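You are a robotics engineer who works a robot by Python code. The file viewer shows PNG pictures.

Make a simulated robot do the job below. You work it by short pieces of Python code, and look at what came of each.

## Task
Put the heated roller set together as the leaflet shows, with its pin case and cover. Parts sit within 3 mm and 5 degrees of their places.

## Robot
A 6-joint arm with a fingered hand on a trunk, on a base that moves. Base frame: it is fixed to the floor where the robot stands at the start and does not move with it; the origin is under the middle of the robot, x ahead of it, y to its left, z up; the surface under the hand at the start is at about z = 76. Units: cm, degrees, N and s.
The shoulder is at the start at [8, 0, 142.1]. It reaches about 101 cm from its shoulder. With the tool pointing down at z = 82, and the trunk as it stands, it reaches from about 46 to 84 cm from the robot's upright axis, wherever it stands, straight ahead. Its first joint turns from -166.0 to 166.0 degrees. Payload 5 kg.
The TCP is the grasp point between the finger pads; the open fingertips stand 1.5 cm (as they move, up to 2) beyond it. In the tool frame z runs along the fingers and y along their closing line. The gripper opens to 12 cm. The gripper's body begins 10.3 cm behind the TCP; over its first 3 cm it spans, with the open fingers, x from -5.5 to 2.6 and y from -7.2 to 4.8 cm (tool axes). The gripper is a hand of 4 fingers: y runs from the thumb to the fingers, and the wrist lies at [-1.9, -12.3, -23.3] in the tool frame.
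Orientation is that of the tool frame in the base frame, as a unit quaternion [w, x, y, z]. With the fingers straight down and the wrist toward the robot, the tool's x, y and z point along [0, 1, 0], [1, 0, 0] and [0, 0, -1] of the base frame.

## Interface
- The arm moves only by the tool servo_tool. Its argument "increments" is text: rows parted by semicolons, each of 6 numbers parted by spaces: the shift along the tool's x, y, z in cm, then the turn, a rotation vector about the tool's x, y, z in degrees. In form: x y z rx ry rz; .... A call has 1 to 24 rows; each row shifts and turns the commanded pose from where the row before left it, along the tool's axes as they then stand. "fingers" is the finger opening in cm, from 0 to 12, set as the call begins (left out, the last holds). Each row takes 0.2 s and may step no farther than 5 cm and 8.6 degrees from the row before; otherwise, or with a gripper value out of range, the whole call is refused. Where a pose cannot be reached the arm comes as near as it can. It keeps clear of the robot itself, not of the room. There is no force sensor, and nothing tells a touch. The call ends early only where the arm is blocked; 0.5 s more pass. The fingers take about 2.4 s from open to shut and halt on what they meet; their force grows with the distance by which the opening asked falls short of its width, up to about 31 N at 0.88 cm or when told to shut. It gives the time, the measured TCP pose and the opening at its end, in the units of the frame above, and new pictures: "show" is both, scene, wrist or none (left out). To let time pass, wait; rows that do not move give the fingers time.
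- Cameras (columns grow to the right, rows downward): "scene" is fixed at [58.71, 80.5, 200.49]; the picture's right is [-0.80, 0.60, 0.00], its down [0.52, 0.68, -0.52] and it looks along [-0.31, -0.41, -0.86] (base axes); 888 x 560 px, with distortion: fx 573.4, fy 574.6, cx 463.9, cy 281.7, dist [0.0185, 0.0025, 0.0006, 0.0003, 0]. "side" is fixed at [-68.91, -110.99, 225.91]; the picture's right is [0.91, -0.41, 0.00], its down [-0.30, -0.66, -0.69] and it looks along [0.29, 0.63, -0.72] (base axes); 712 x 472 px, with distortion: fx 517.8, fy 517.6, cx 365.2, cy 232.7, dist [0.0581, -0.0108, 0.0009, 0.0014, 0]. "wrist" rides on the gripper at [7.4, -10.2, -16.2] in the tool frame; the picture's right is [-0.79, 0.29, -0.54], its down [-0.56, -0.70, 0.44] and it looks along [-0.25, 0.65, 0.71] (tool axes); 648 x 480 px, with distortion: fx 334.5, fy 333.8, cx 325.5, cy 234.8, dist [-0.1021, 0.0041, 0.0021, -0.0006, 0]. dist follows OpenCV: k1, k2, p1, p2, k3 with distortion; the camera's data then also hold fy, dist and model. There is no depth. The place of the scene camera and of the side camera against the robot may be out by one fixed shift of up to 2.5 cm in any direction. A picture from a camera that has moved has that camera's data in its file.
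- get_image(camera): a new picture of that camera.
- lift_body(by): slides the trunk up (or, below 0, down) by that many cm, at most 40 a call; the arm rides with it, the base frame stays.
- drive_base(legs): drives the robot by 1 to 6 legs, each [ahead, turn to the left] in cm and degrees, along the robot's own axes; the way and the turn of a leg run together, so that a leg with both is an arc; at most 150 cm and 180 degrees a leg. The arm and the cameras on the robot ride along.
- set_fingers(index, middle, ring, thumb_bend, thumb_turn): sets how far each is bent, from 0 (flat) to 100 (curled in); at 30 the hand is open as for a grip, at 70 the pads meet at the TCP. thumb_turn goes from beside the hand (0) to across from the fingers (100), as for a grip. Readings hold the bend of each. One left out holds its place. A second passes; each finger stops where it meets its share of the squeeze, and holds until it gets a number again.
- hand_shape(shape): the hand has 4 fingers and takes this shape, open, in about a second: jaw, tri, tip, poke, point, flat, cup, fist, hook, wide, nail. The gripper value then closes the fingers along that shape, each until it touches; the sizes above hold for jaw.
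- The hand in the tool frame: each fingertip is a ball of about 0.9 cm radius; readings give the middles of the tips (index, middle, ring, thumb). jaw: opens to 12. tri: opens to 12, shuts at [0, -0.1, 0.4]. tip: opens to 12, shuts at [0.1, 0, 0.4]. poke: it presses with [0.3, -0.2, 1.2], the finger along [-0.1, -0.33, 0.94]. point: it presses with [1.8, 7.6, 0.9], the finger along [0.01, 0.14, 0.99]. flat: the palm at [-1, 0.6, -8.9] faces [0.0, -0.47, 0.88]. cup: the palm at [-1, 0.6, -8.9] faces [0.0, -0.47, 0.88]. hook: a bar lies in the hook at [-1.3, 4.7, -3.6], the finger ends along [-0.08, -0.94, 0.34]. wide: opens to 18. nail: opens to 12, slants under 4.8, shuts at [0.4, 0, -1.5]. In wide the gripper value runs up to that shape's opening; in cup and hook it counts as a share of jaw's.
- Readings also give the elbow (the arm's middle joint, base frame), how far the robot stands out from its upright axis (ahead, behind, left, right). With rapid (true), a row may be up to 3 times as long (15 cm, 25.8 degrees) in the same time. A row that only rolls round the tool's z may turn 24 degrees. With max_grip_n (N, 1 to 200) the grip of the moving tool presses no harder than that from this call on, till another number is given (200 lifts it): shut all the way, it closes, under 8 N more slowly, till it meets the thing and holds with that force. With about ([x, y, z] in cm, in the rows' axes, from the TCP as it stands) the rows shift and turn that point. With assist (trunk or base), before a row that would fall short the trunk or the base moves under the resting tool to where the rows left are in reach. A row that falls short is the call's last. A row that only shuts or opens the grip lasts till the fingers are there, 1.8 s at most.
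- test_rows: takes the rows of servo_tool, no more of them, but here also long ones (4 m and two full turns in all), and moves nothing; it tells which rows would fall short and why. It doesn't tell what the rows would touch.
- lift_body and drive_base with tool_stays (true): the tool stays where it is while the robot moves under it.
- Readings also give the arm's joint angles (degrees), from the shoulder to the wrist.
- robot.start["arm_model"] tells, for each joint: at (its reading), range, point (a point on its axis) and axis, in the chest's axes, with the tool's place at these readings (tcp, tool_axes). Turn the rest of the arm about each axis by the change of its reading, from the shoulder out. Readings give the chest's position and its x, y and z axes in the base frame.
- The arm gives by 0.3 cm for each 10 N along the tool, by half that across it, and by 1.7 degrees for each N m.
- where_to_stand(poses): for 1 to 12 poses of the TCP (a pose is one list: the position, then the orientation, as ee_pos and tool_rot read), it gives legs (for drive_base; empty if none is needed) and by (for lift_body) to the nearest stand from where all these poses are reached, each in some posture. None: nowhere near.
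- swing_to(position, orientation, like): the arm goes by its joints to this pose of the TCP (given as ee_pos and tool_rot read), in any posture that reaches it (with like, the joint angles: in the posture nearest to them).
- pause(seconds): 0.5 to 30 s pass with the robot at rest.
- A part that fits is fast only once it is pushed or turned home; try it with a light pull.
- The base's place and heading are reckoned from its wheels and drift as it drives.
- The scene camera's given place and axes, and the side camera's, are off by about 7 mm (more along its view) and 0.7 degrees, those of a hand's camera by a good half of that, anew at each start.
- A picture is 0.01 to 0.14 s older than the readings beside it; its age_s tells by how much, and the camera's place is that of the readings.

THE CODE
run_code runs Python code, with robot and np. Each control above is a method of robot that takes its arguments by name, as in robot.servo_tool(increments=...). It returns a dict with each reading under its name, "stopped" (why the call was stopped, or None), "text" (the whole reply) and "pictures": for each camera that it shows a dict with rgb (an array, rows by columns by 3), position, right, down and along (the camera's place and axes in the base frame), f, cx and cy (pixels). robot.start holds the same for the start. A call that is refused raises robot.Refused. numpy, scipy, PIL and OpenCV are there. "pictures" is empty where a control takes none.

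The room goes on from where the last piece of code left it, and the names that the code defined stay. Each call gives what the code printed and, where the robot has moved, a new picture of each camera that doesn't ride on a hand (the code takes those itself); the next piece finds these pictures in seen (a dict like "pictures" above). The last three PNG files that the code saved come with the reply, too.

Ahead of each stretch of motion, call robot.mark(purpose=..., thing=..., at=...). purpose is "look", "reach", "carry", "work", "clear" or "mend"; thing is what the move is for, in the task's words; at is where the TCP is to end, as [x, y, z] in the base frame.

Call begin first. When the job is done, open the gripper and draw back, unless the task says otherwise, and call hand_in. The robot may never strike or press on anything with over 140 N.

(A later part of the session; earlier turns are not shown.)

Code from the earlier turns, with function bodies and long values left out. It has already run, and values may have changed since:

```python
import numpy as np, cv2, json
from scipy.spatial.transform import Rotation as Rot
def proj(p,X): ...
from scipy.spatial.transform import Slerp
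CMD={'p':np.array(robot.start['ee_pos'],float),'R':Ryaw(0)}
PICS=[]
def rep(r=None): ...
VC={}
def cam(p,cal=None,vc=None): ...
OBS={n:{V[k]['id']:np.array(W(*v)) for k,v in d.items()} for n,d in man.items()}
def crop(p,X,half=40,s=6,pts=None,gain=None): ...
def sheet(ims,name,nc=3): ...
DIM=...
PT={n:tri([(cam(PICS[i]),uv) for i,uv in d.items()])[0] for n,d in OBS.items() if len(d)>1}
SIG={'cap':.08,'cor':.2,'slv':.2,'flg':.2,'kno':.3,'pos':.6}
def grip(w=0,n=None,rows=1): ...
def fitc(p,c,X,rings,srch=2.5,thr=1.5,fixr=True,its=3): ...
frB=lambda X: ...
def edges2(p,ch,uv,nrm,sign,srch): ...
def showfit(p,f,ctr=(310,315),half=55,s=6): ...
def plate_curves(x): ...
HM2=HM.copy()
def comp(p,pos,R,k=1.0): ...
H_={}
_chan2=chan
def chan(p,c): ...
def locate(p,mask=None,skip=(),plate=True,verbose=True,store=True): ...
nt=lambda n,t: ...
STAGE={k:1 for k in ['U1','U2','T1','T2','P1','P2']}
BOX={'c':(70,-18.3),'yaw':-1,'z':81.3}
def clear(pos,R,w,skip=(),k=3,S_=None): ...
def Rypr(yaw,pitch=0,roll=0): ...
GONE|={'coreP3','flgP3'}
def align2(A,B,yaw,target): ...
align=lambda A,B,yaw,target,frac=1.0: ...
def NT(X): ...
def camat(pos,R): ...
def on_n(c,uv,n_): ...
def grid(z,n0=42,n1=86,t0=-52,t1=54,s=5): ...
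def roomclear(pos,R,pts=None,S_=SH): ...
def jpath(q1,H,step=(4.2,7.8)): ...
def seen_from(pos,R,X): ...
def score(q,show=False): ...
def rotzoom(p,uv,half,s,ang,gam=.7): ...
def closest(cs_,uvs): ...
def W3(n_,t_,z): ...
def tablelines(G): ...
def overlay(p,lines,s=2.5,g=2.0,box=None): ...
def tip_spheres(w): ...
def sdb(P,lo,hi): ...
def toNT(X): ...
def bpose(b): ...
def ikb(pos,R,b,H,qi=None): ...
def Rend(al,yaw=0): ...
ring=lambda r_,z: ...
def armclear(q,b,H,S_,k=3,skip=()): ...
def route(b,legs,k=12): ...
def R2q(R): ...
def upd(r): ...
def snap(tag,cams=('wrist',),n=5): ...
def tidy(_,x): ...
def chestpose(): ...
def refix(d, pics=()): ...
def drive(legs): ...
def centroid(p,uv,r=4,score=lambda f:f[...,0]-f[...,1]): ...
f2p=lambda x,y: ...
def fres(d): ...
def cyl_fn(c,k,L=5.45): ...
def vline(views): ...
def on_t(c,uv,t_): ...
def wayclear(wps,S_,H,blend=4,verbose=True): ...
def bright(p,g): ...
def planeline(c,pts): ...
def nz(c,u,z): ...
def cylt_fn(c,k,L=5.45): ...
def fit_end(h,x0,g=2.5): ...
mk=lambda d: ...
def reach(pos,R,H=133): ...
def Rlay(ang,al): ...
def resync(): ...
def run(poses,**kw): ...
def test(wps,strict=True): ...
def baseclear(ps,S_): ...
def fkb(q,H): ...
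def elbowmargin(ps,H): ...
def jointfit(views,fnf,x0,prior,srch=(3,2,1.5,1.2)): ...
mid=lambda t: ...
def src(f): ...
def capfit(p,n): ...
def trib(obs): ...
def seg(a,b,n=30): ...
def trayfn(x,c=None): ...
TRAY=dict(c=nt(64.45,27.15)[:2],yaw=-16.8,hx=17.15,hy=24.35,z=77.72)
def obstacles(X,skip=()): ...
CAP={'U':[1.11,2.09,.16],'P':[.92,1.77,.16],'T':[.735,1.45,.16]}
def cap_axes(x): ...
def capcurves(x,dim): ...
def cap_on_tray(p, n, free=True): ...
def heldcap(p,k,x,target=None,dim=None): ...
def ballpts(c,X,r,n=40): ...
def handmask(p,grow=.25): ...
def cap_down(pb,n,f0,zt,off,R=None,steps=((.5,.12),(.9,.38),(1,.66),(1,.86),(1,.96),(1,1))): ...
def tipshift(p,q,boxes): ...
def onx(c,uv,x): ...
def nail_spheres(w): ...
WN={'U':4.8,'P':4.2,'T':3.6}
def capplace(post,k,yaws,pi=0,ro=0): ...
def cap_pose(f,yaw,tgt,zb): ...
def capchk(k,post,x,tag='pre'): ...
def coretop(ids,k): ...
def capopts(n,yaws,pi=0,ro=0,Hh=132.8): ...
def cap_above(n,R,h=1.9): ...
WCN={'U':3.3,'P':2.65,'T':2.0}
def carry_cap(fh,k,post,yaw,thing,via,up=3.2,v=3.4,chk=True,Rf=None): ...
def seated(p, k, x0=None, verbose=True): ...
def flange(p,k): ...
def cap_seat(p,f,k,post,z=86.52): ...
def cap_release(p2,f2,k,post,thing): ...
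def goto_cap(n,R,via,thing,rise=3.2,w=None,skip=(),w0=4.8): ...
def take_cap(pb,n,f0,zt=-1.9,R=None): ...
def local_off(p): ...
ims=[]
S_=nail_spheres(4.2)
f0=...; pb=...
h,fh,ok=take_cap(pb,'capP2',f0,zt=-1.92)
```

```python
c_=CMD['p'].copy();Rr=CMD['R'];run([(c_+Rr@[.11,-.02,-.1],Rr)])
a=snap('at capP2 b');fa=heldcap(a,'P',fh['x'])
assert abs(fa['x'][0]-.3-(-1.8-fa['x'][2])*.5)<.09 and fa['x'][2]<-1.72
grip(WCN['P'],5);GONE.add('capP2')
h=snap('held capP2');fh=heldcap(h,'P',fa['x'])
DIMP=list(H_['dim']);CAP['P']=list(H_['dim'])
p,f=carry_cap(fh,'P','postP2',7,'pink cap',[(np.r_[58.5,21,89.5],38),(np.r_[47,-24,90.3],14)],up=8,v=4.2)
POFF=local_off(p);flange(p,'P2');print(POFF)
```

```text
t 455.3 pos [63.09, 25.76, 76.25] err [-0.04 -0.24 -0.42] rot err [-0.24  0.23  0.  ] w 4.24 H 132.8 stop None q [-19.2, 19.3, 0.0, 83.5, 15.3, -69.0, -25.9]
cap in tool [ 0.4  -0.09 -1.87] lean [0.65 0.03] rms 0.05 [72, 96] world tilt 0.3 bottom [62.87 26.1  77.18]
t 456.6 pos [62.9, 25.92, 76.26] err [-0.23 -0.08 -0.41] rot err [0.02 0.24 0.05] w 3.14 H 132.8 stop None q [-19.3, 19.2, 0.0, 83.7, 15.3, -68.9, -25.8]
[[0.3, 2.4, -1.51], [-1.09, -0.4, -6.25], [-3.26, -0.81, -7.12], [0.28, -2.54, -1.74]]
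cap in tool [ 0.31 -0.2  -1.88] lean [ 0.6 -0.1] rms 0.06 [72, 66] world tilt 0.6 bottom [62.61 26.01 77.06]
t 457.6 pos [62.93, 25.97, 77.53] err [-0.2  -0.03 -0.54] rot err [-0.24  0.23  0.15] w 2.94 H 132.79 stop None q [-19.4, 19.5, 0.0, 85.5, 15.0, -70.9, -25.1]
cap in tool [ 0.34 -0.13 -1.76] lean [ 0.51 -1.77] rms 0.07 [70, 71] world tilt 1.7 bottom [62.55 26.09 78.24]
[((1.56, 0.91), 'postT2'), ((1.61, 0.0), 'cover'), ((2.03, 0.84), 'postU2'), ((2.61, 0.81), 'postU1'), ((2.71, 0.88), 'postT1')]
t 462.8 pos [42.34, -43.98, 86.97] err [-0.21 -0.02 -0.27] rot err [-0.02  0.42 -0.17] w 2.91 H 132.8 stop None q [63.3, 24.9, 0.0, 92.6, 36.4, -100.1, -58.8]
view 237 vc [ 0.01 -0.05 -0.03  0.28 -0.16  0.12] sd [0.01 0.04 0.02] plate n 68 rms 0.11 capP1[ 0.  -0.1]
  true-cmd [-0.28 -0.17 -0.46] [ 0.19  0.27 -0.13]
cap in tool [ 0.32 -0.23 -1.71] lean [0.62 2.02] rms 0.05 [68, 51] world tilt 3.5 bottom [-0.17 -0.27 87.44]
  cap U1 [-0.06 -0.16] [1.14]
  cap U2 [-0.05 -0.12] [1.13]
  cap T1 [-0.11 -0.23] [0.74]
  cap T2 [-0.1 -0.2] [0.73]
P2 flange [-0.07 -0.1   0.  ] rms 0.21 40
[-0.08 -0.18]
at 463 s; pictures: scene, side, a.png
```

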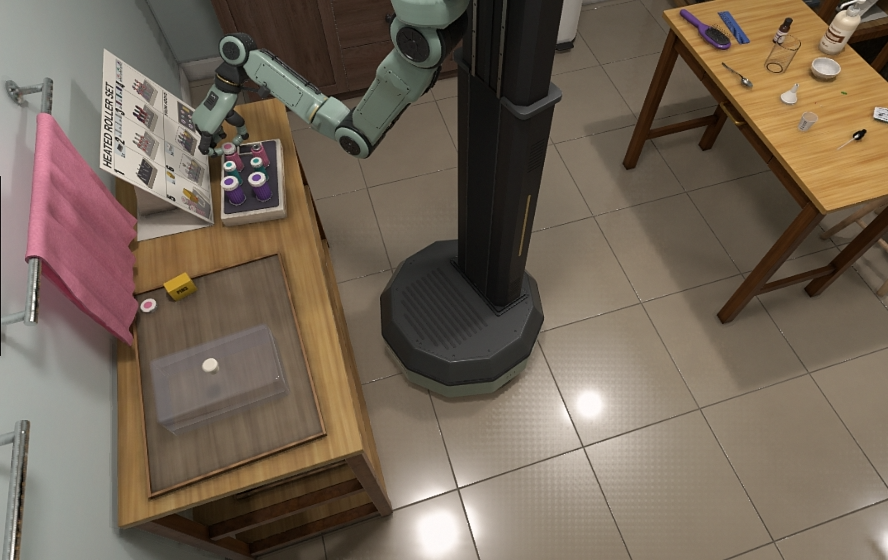

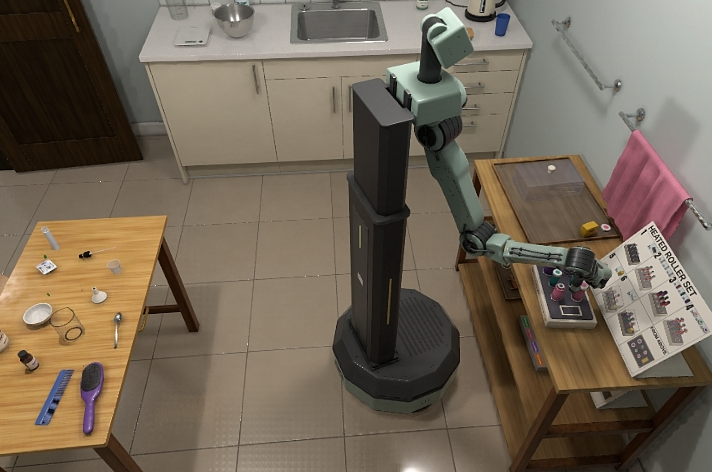

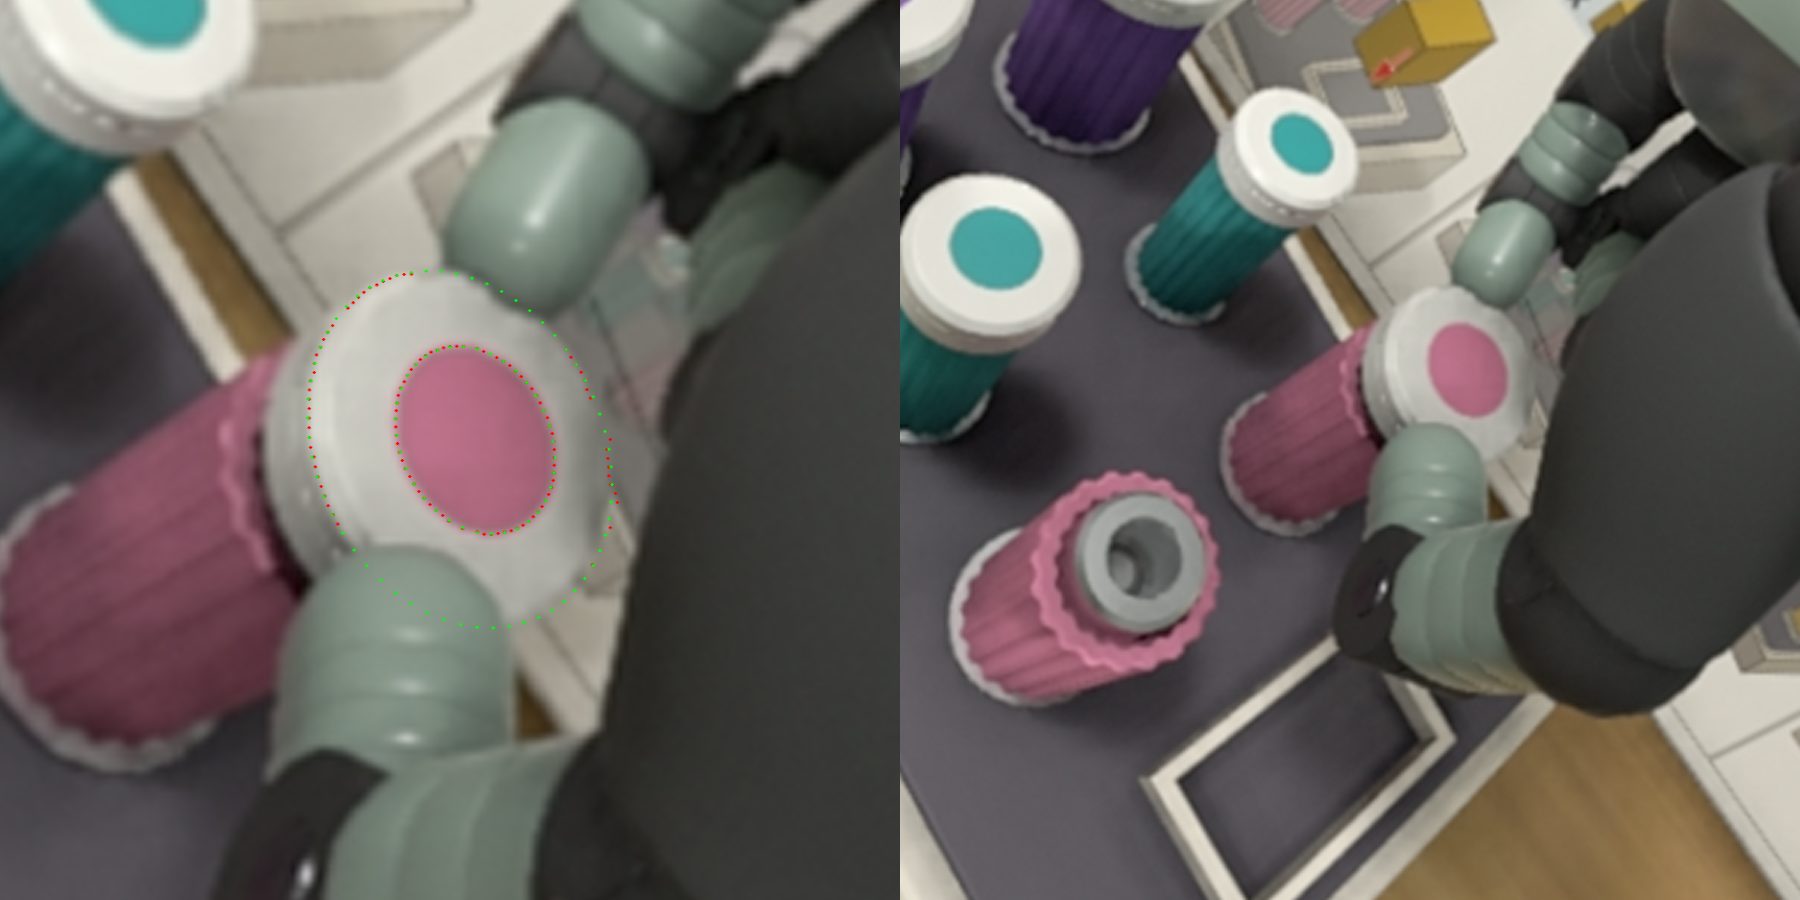

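```python
SEAT={}
def add_seat(k):
    n='cap'+k[0]+str(int(k[1])+2);PT[n]=np.r_[PT['post'+k][:2]+[-.03,-.01],87.61];OBS[n]={};SEAT[k]=n
for k in('U1','U2','T1','T2'): add_seat(k)
DIM['capU']=[1.12];DIM['capT']=[.73];DIM['capP']=[.93]
_obst1=obstacles
def obstacles(X,skip=()): return _obst1(X,list(skip)+list(SEAT.values()))
FAR=['capP1','knob']
def capchk(k,post,x,tag='pre'):
    p=snap(tag+' cap '+post);locate(p,skip=FAR);return p,heldcap(p,k,x,PT[post])
locate(p,skip=FAR);f=heldcap(p,'P',f['x'],PT['postP2']);local_off(p);flange(p,'P2');flange(p,'P1');flange(p,'T2')
X=np.r_[PT['postP1'][:2],87.1];f_=fitc(p,cam(p),X,[(.61,1,'L',None)],srch=3,fixr=False);print('P1 bore',f_['X']-X,f_['r'],f_['rms'])
sheet([crop(p,X,35,8,[f_['E'],f_['M']])],'a.png',1)
```

```text
view 237 vc [ 0.07  0.13  0.04 -0.53  0.14 -0.05] sd [0.01 0.01 0.01] plate n 69 rms 0.15 capU3[-0. -0.] capU4[0.7 0.2] capT3[-0.4 -0.2] capT4[0. 0.]
  true-cmd [-0.22  0.01 -0.39] [-0.62  0.58 -0.3 ]
cap in tool [ 0.32 -0.23 -1.71] lean [0.62 2.03] rms 0.05 [68, 51] world tilt 3.2 bottom [-0.1  -0.08 87.51]
  cap U1 [-0.03 -0.01] [1.12]
  cap U2 [-0.06  0.03] [1.11]
  cap T1 [-0.03 -0.03] [0.74]
  cap T2 [-0.03 -0.01] [0.73]
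P2 flange [-0. -0.  0.] rms 0.21 40
P1 flange [-0.06  0.05  0.  ] rms 0.10 40
T2 flange [ 0.01 -0.06  0.  ] rms 0.15 40
P1 bore [-0.01  0.09  0.  ] [0.63] 0.11507071986428355
at 463 s; pictures: a.png
```

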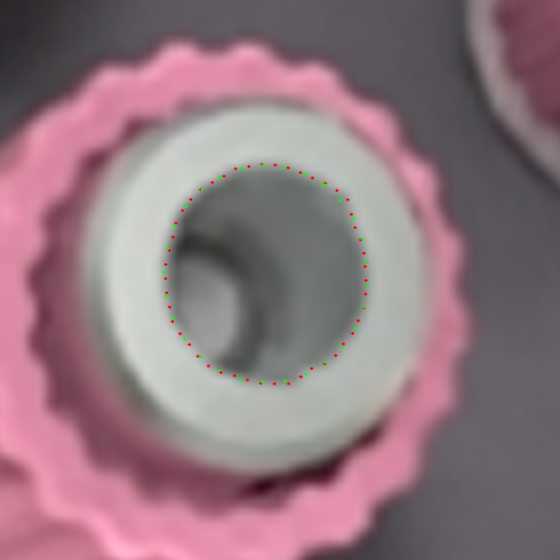

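```python
SIG['cap']=.5
def cap_level_seat(p,f,k,post,yaw,off,z=86.55):
    pos,R=comp(p,*align(f['A'],f['B'],yaw,np.r_[PT[post][:2]+off,87.35]))
    R0=CMD['R'];c_=CMD['p'].copy();Rh=Slerp([0,1],Rot.from_matrix([R0,R]))(.7).as_matrix();d=87.35-z
    run([(c_+.7*(pos-c_),Rh),(pos,R),(pos-[0,0,.15],R),(pos-[0,0,.36],R),(pos-[0,0,d-.2],R),(pos-[0,0,d],R)])
    p2,f2=capchk(k,post,f['x'],'seat')
    sheet([showfit(p,f,(335,295),75,6),showfit(p2,f2,(335,295),75,6)],'a.png',2)
    assert f2['wB'][2]<86.85 and np.linalg.norm(f2['wB'][:2]-PT[post][:2])<.22 and not f2['tilt']>3.5,'not in'
    return p2,f2
p2,f2=cap_level_seat(p,f,'P','postP2',7,np.array([0,.03]))
def cap_release(p2,f2,k,post,thing):
    robot.mark(purpose='clear',thing=thing,at=tidy(0,CMD['p']+[0,0,3]))
    upd(robot.servo_tool(increments='0 0 0 0 0 0',fingers=WN[k],max_grip_n=200));rep()
    q=snap('released cap '+post);locate(q,skip=FAR,verbose=False);fq=heldcap(q,k,f2['x'],PT[post]);print(q['tips'][[0,3]]);STAGE[post[4:]]=3
    sheet([showfit(p2,f2,(335,295),75,6),showfit(q,fq,(335,295),75,6)],'a.png',2);return q,fq
q,fq=cap_release(p2,f2,'P','postP2','pink cap')
```

```text
t 464.5 pos [42.34, -43.98, 86.04] err [-0.27 -0.13 -0.23] rot err [-0.17  0.08 -0.15] w 2.95 H 132.79 stop None q [62.0, 25.6, 0.0, 91.3, 33.6, -101.0, -58.7]
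view 238 vc [ 0.01  0.13  0.02 -0.43  0.22 -0.03] sd [0.01 0.02 0.02] plate n 72 rms 0.08 capU3[-0.1 -0.3] capU4[0.5 0.1] capT3[-0.8 -0.9] capT4[-0.3 -0.2]
  true-cmd [-0.26  0.02 -0.23] [-0.43  0.41 -0.08]
cap in tool [ 0.39 -0.16 -1.81] lean [ 0.07 -0.12] rms 0.05 [62, 54] world tilt 2.0 bottom [-0.01  0.1  86.81]
t 466.0 pos [42.28, -43.97, 85.99] err [-0.33 -0.12 -0.28] rot err [-0.17  0.08 -0.15] w 4.23 H 132.8 stop None q [62.0, 25.5, 0.0, 91.2, 33.6, -100.9, -58.8]
cap in tool [ 0.39 -0.22 -1.86] lean [0.18 1.21] rms 0.06 [72, 70] world tilt 0.8 bottom [-0.05  0.11 86.79]
[[ 0.23  3.06 -1.36]
 [ 0.3  -3.11 -1.7 ]]
at 466 s; pictures: scene, side, a.png
```

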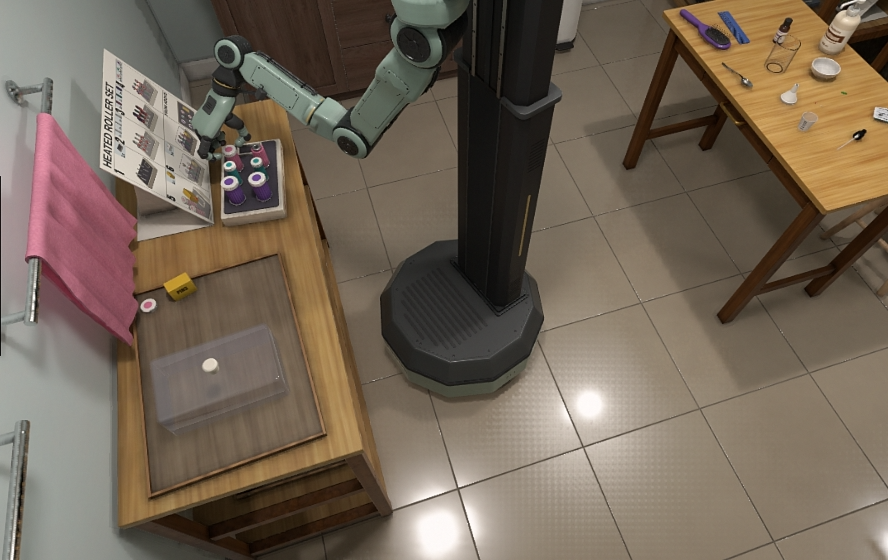

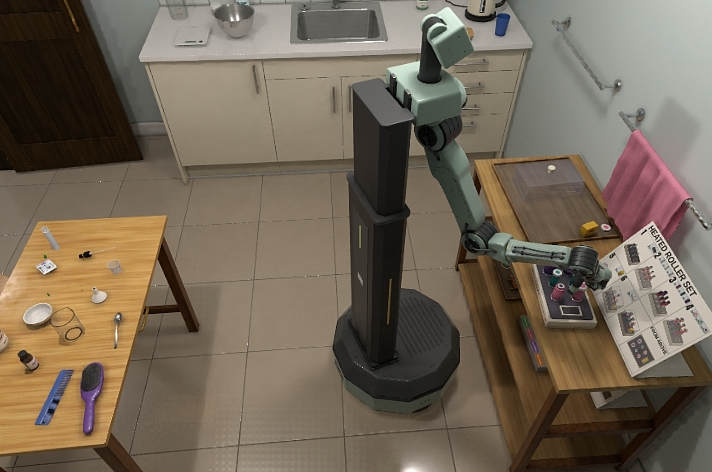

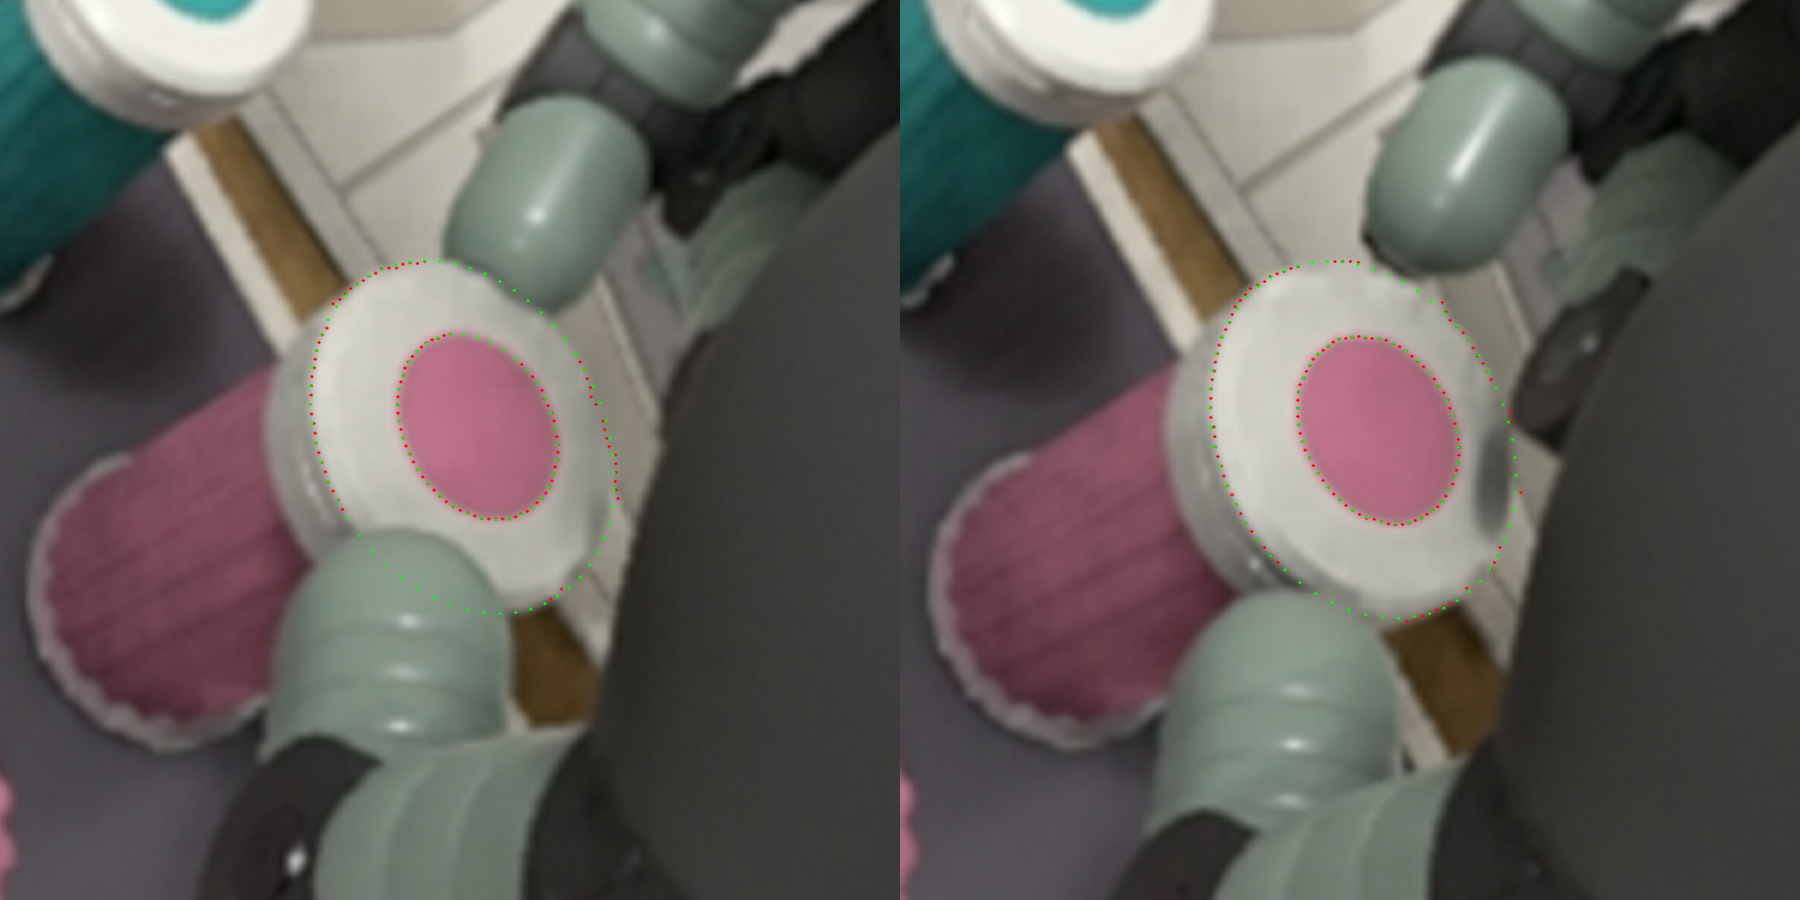

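```python
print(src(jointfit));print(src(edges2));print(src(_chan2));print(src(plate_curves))
def box_edges(C,R,h,c,inset=.35,ch='rgb',only_sil=False,n=24):
    # edges of a box (centre C, axes R, half sizes h) that the camera sees
    o=[];v=R.T@(c['position']-C)
    vis=lambda ax,s:s*v[ax]>h[ax]
    for ax in range(3):
        a,b=[i for i in range(3) if i!=ax]
        for sa in(-1,1):
            for sb in(-1,1):
                va,vb=vis(a,sa),vis(b,sb)
                if not(va or vb) or (only_sil and va and vb): continue
                P_=np.zeros((n,3));P_[:,ax]=np.linspace(-h[ax]+inset,h[ax]-inset,n);P_[:,a]=sa*h[a];P_[:,b]=sb*h[b]
                D=np.zeros(3);D[a]=sa*.1;D[b]=sb*.1
                if va and vb: D[b]=-D[b]
                o.append((C+P_@R.T,C+(P_+D)@R.T,0,ch,1 if not(va and vb) else .4))
    return o
Rz_=lambda a:Rot.from_euler('z',a,degrees=True).as_matrix()
def casefn(x,c): return box_edges(np.r_[x[:2],76.92+x[5]],Rz_(x[2]),x[3:6],c)
x0=np.r_[70,-18.3,-1,3.1,1.45,2.2];ims=[]
for i in(218,126,173,175,127,130):
    c_=cam(PICS[i]);ims.append(crop(PICS[i],np.r_[x0[:2],79],75,4,[proj(c_,np.vstack([cv[0] for cv in casefn(x0,c_)]))]))
sheet(ims,'a.png',3)
```

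```text
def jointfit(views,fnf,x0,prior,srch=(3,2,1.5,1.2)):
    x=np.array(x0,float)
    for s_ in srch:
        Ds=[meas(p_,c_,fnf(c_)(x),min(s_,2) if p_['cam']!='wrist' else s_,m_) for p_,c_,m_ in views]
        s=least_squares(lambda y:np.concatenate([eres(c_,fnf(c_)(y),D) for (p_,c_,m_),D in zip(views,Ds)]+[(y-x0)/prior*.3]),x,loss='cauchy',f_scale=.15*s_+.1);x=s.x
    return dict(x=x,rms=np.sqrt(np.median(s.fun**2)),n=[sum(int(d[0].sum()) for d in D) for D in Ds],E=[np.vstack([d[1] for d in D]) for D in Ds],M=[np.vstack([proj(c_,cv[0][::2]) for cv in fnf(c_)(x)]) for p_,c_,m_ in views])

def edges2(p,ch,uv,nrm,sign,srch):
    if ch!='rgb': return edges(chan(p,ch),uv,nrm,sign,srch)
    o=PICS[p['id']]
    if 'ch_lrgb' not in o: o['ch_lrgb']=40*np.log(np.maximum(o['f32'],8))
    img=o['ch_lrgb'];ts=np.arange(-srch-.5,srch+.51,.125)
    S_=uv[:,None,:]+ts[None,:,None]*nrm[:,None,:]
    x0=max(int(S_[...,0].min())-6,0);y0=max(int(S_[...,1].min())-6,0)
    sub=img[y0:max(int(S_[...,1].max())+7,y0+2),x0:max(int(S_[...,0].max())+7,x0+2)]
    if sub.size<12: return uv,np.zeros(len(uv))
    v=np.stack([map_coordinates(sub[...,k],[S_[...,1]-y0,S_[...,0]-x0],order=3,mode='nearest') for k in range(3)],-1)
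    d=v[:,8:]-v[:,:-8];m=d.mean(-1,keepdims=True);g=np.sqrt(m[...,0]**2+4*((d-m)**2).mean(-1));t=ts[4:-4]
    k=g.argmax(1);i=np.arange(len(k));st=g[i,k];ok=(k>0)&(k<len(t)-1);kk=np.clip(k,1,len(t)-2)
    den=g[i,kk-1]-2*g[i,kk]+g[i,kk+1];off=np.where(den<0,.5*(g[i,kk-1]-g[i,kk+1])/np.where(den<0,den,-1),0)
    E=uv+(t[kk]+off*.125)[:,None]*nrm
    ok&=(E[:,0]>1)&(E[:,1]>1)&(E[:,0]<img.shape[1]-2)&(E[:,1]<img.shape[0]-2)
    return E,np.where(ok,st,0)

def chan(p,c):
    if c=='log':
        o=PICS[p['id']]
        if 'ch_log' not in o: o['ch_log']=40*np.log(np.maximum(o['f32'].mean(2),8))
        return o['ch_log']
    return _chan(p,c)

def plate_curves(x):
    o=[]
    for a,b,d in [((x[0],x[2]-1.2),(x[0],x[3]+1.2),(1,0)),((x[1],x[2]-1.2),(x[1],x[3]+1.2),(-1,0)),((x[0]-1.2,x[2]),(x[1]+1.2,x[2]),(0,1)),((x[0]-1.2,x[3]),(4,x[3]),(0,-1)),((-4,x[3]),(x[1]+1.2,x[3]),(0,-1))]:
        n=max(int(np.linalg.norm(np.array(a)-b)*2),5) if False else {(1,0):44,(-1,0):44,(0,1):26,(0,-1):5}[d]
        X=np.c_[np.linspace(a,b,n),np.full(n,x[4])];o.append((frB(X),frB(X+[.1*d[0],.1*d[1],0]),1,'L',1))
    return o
at 466 s; pictures: a.png
```

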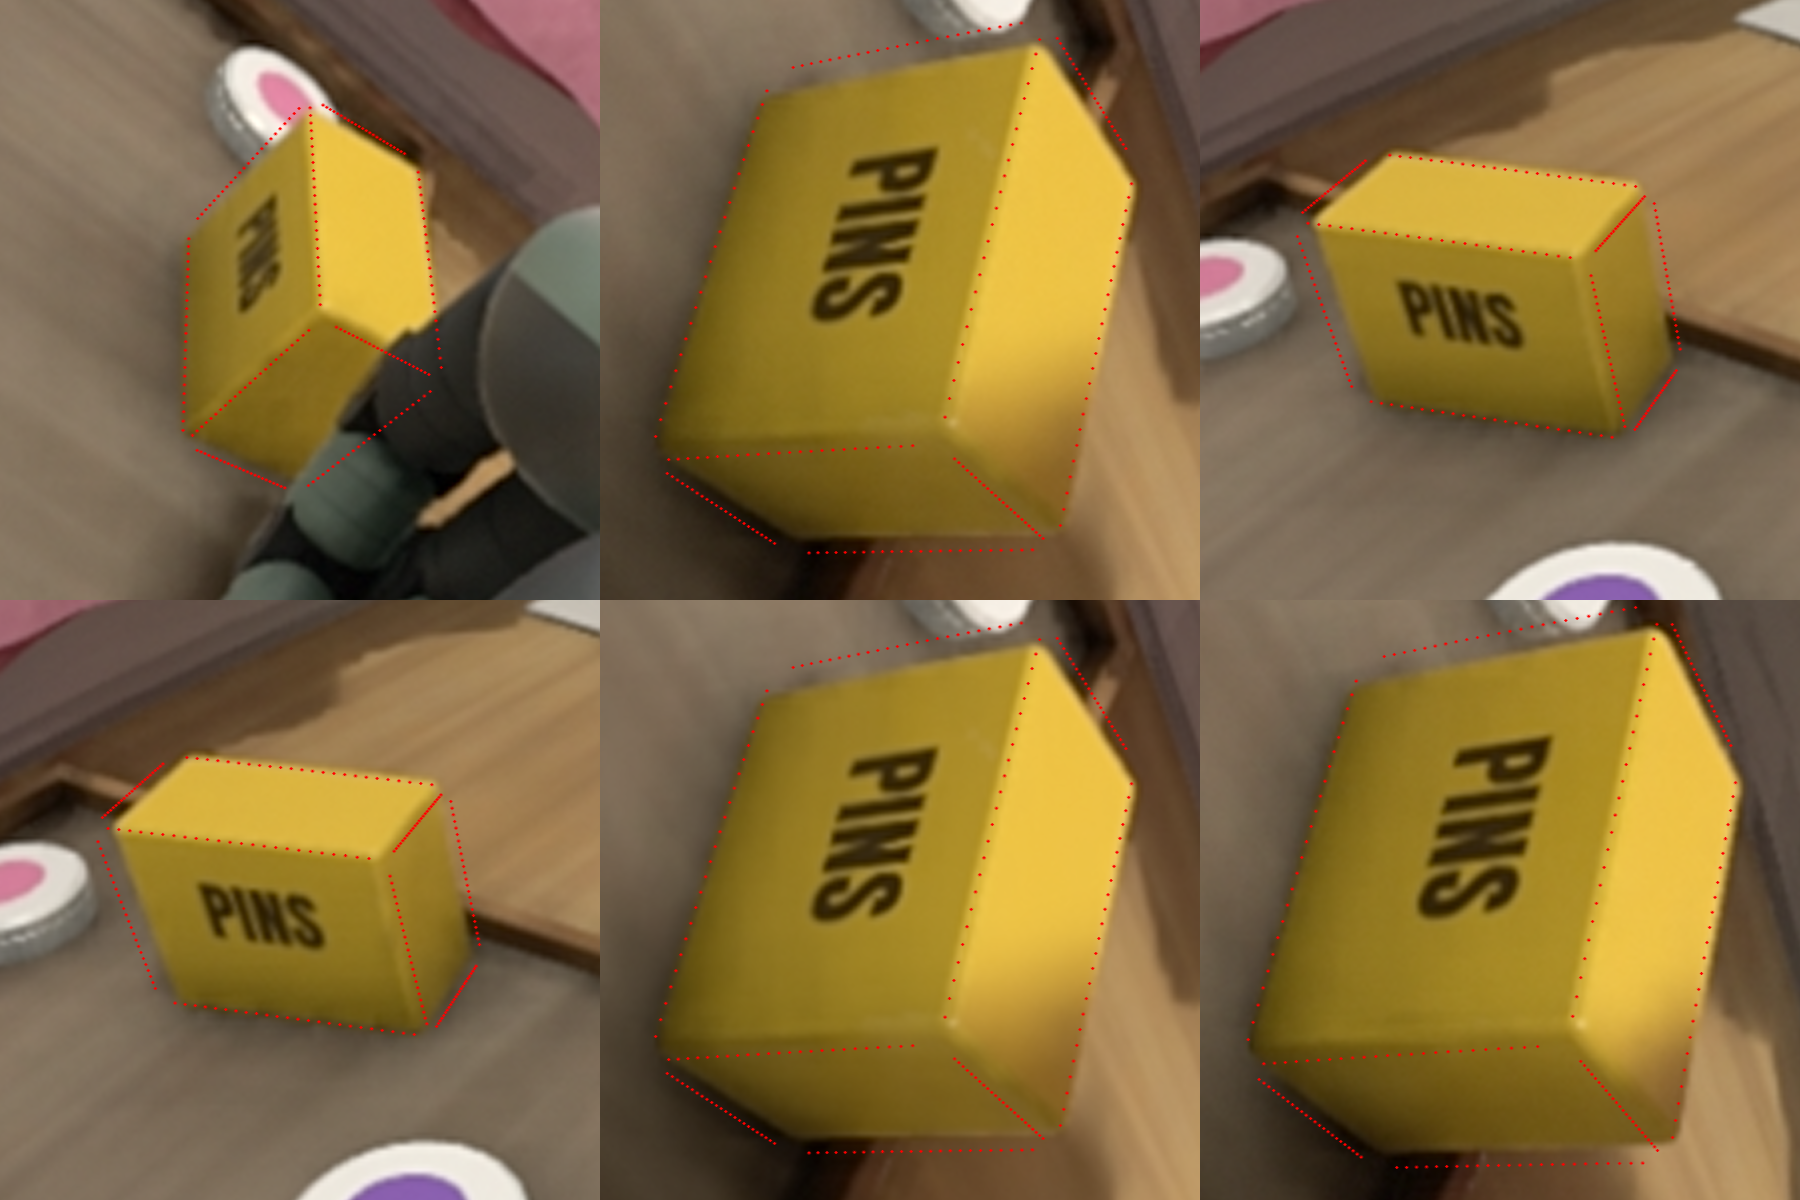

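```python
_chan3=chan
def chan(p,c):
    if c=='Y':
        o=PICS[p['id']]
        if 'ch_Y' not in o:
            I=o['f32'];o['ch_Y']=150*(np.minimum(I[...,0],I[...,1]*1.25)-I[...,2])/(I.sum(2)/3+12)
        return o['ch_Y']
    return _chan3(p,c)
def rbox_sil(C,R,h,c,r=.15,inset=.4,n=24,ch='Y',sign=-1):
    o=[];v=R.T@(c['position']-C);vis=lambda ax,s:s*v[ax]>h[ax]
    for ax in range(3):
        a,b=[i for i in range(3) if i!=ax]
        for sa in(-1,1):
            for sb in(-1,1):
                if vis(a,sa)==vis(b,sb): continue
                P_=np.zeros((n,3));P_[:,ax]=np.linspace(-h[ax]+inset,h[ax]-inset,n);P_[:,a]=sa*(h[a]-r);P_[:,b]=sb*(h[b]-r)
                d=np.cross(np.eye(3)[ax],P_[0]-v);d/=np.linalg.norm(d);d*=np.sign(d[a]*sa+d[b]*sb)
                o.append((C+(P_+r*d)@R.T,C+(P_+(r+.1)*d)@R.T,sign,ch,1))
    return o
def casefn(x,c): return rbox_sil(np.r_[x[:2],76.92+x[5]],Rz_(x[2]),x[3:6],c,x[6])
ids=(218,126,173,175,130,171)
for i in ids:
    if i not in VC: locate(PICS[i],plate=False,verbose=False,store=False)
views=[(PICS[i],cam(PICS[i]),((HM2>0)).astype(np.uint8)) for i in ids]
J=jointfit(views,lambda c:(lambda x:casefn(x,c)),np.r_[70,-18.3,-1,2.85,1.45,2.2,.15],np.array([1,1,10,1,1,1,.1]),srch=(4,2.5,1.5,1.2));print(J['x'],J['rms'],J['n'])
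sheet([crop(PICS[i],np.r_[x0[:2],79],75,4,[E,M]) for i,E,M in zip(ids,J['E'],J['M'])],'a.png',3)
def pocketfn(x,c=None):
    cx,cy,hx,hy,wr,zt=x;o=[]
    for d_,sg in((0,1),(wr,-1)):
        for u,hu,v,hv in(((1,0),hx,(0,1),hy),((-1,0),hx,(0,1),hy),((0,1),hy,(1,0),hx),((0,-1),hy,(1,0),hx)):
            u=np.r_[u,0.];v=np.r_[v,0.];C=np.r_[cx,cy,zt];X=seg(C+u*(hu+d_)-v*(hv-.25),C+u*(hu+d_)+v*(hv-.25),30);o.append((frB(X),frB(X+.1*u),sg,'L',1))
    return o
xp0=np.r_[0,-11.75,3.0,1.55,.3,81.2]
sheet([crop(PICS[i],frB(np.r_[0,-11.75,81.])[0] if np.ndim(frB(np.r_[0,-11.75,81.]))>1 else frB(np.r_[0,-11.75,81.]),75,4,[proj(cam(PICS[i]),np.vstack([cv[0] for cv in pocketfn(xp0)]))]) for i in(237,238,222,32,108,185)],'b.png',3)
```

```text
[ 69.86 -18.24  -0.16   2.73   1.4    2.31  -0.04] 0.2137159904795404 [87, 121, 139, 139, 129, 0]
at 466 s; pictures: a.png, b.png
```

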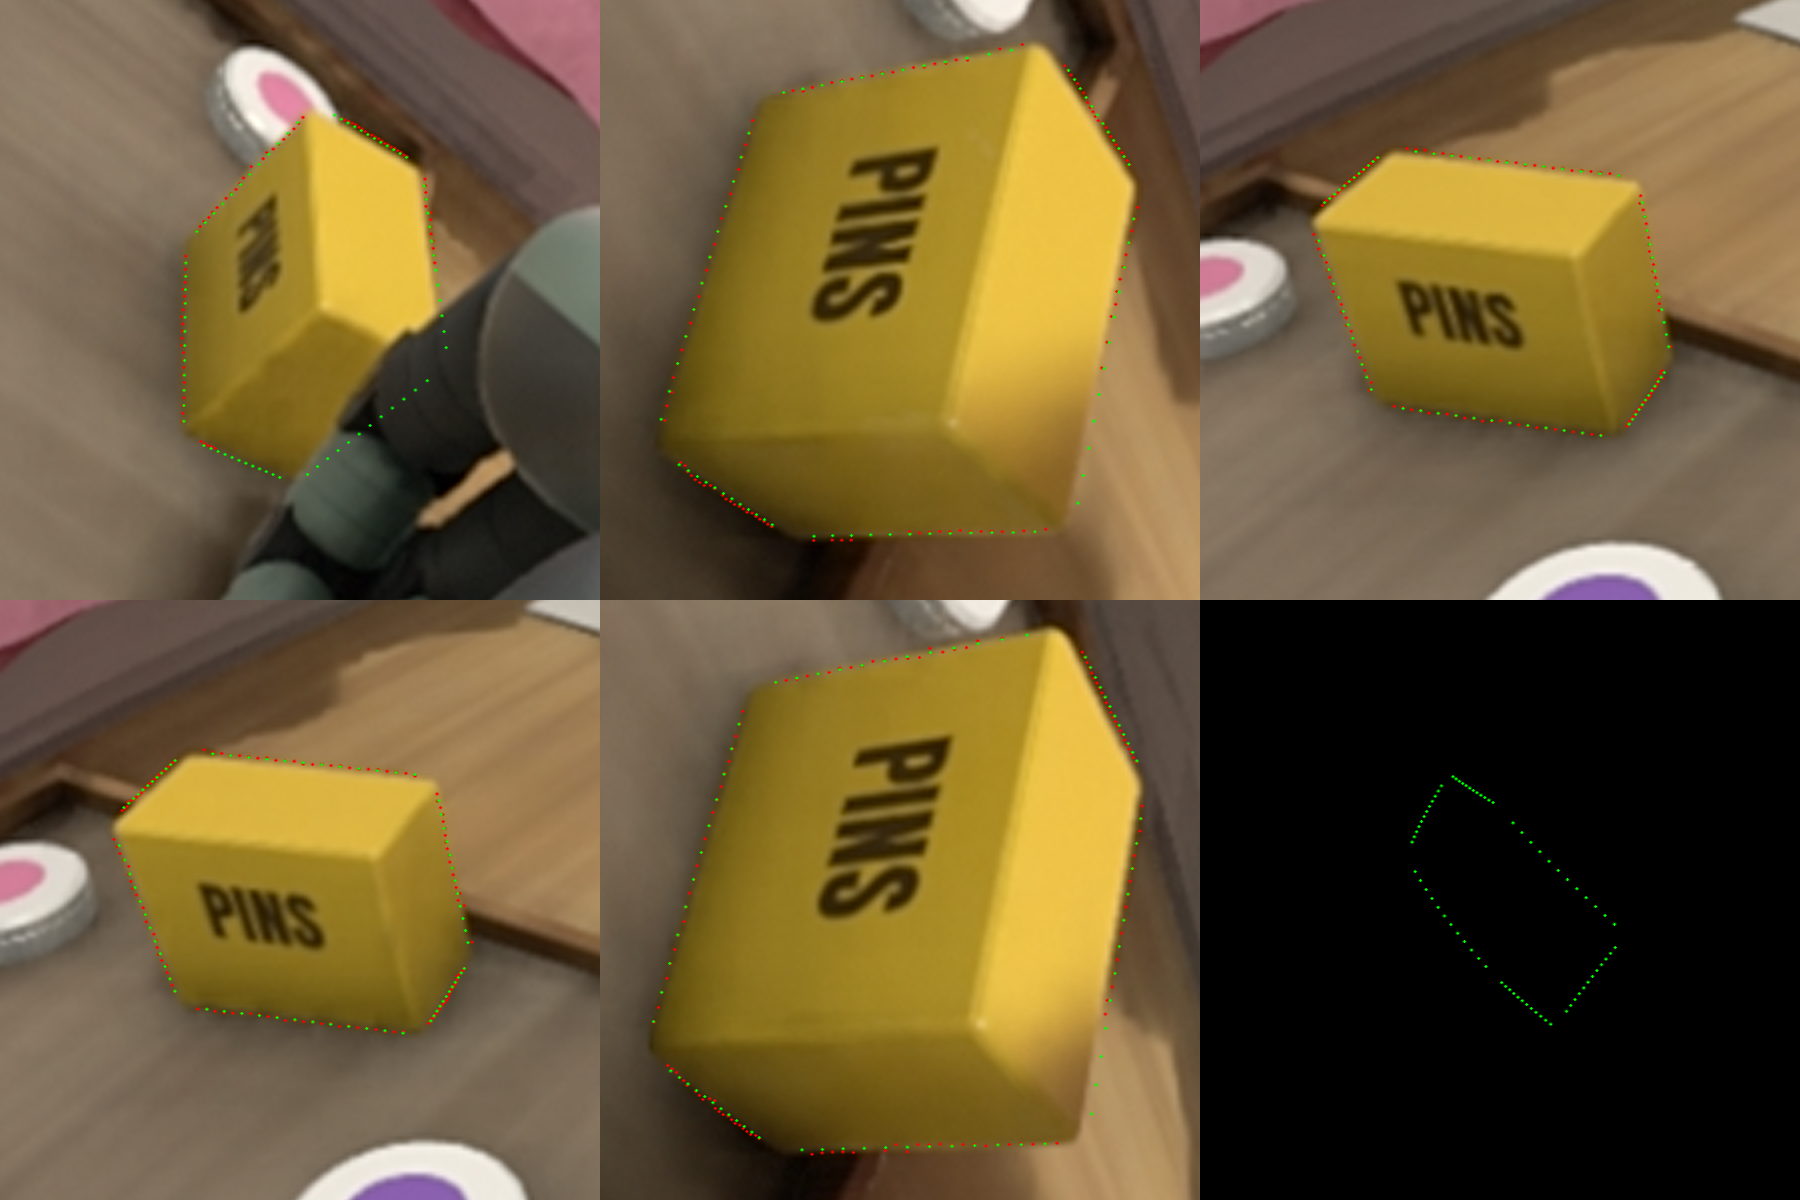

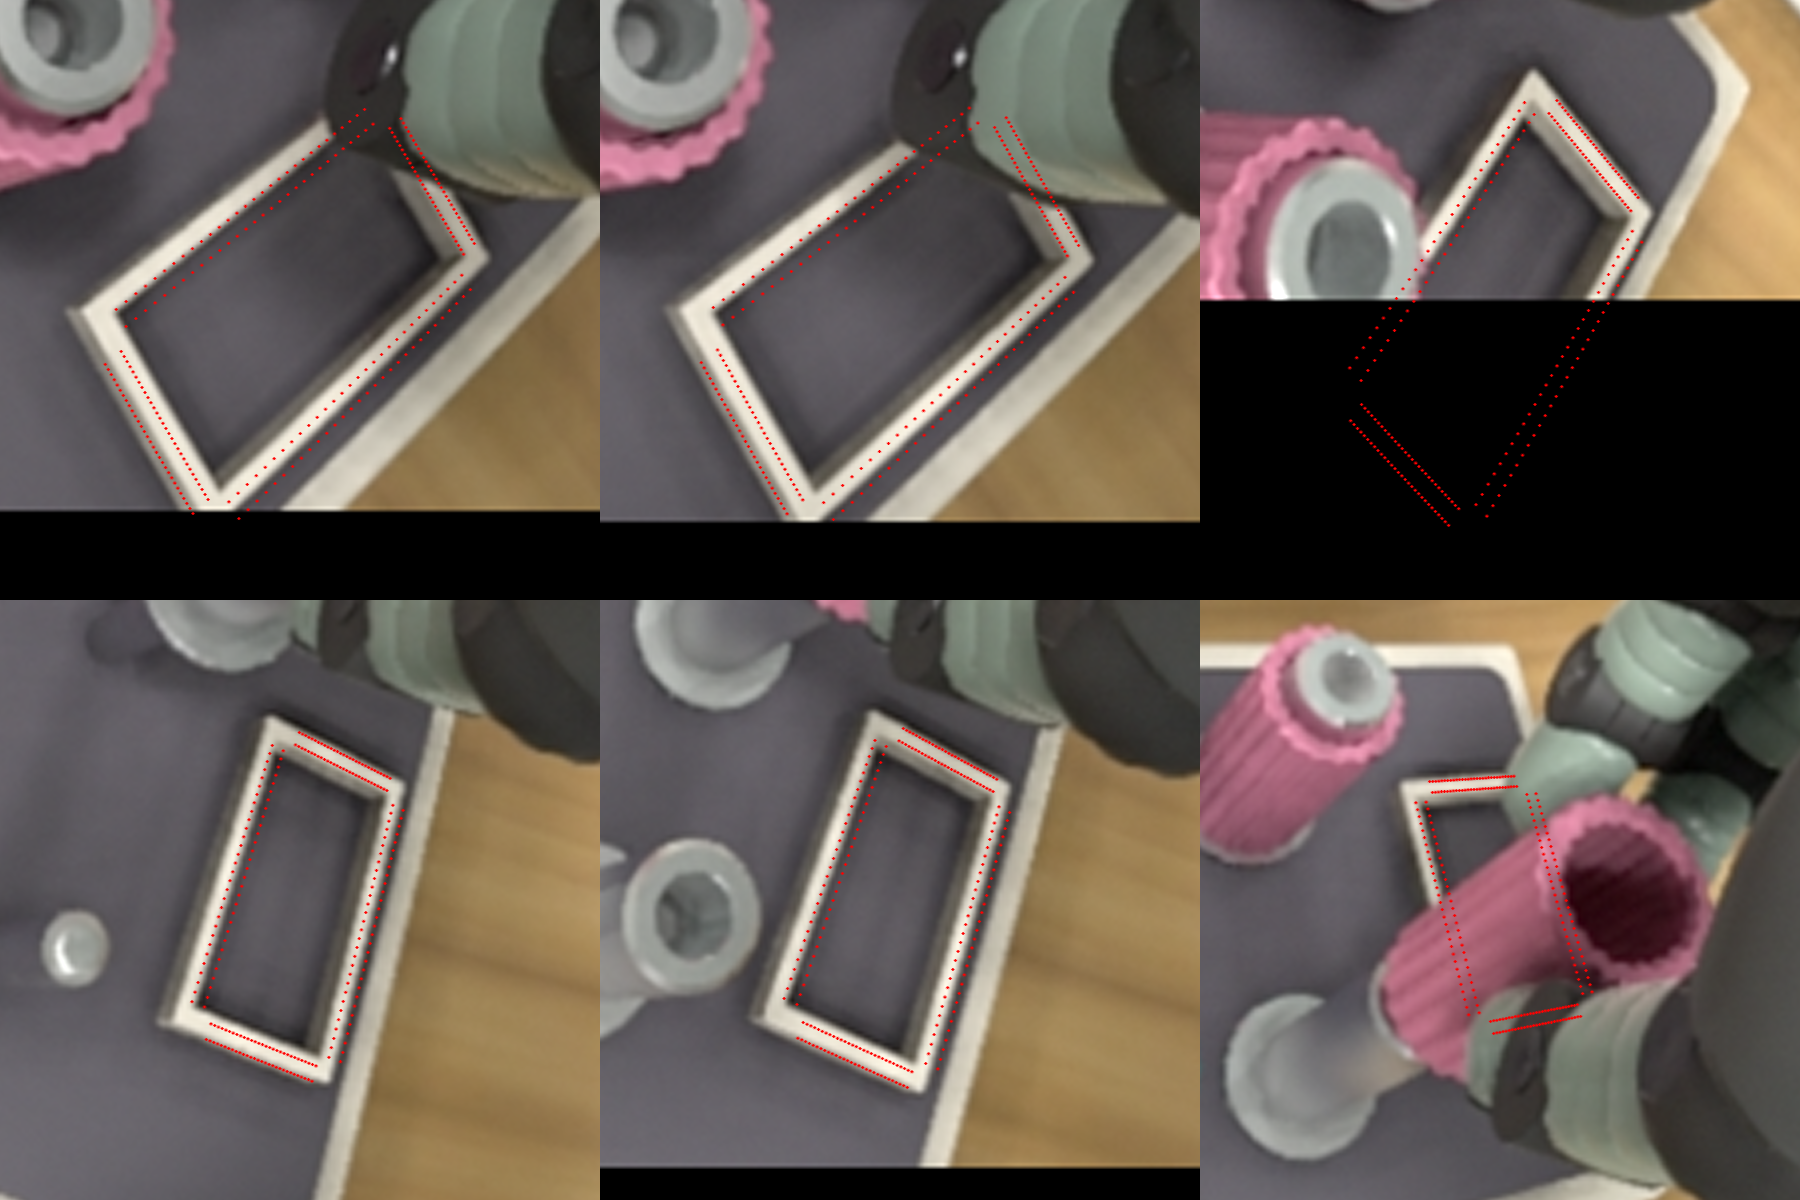

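```python
def casefn(x,c): return rbox_sil(np.r_[x[:2],76.92+x[5]],Rz_(x[2]),x[3:6],c,x[6],ch='rgb',sign=0)
views=views[:5]
J=jointfit(views,lambda c:(lambda x:casefn(x,c)),np.r_[69.86,-18.24,-.16,2.8,1.4,2.25,.12],np.array([1,1,10,1,1,1,.002]),srch=(2.5,1.5,1.2));print(J['x'],J['rms'],J['n']);CASE=J['x'].copy()
ids2=[237,238,32,33,108,109,110,24,185]
views2=[(PICS[i],cam(PICS[i]),((HM2>0)|(handmask(PICS[i],.6)>0)).astype(np.uint8)) for i in ids2]
J2=jointfit(views2,lambda c:(lambda x:pocketfn(x)),np.r_[0,-11.45,2.9,1.55,.45,81.2],np.array([1,1,1,1,1,1.]),srch=(2,1.5,1.2,1));print(J2['x'],J2['rms'],J2['n']);POCK=J2['x'].copy()
PKW=np.ravel(frB(np.r_[POCK[:2],81.]))
sheet([crop(PICS[i],PKW,75,4,[E,M]) for i,E,M in list(zip(ids2,J2['E'],J2['M']))[:6]],'b.png',3)
BOX.update(c=tuple(CASE[:2]),yaw=CASE[2],z=76.92+2*CASE[5]);print(BOX,PKW)
```

```text
[ 69.81 -18.17  -0.66   2.74   1.42   2.32   0.12] 0.18261338803749985 [81, 140, 134, 135, 136]
[  0.05 -11.48   2.9    1.56   0.37  81.29] 0.15057188299844362 [180, 171, 125, 121, 152, 149, 106, 148, 75]
{'c': (np.float64(69.80584001640536), np.float64(-18.1720173202833)), 'yaw': np.float64(-0.6565574653085502), 'z': np.float64(81.55459410382952)} [ 36.62 -47.42  81.  ]
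at 466 s; pictures: b.png
```

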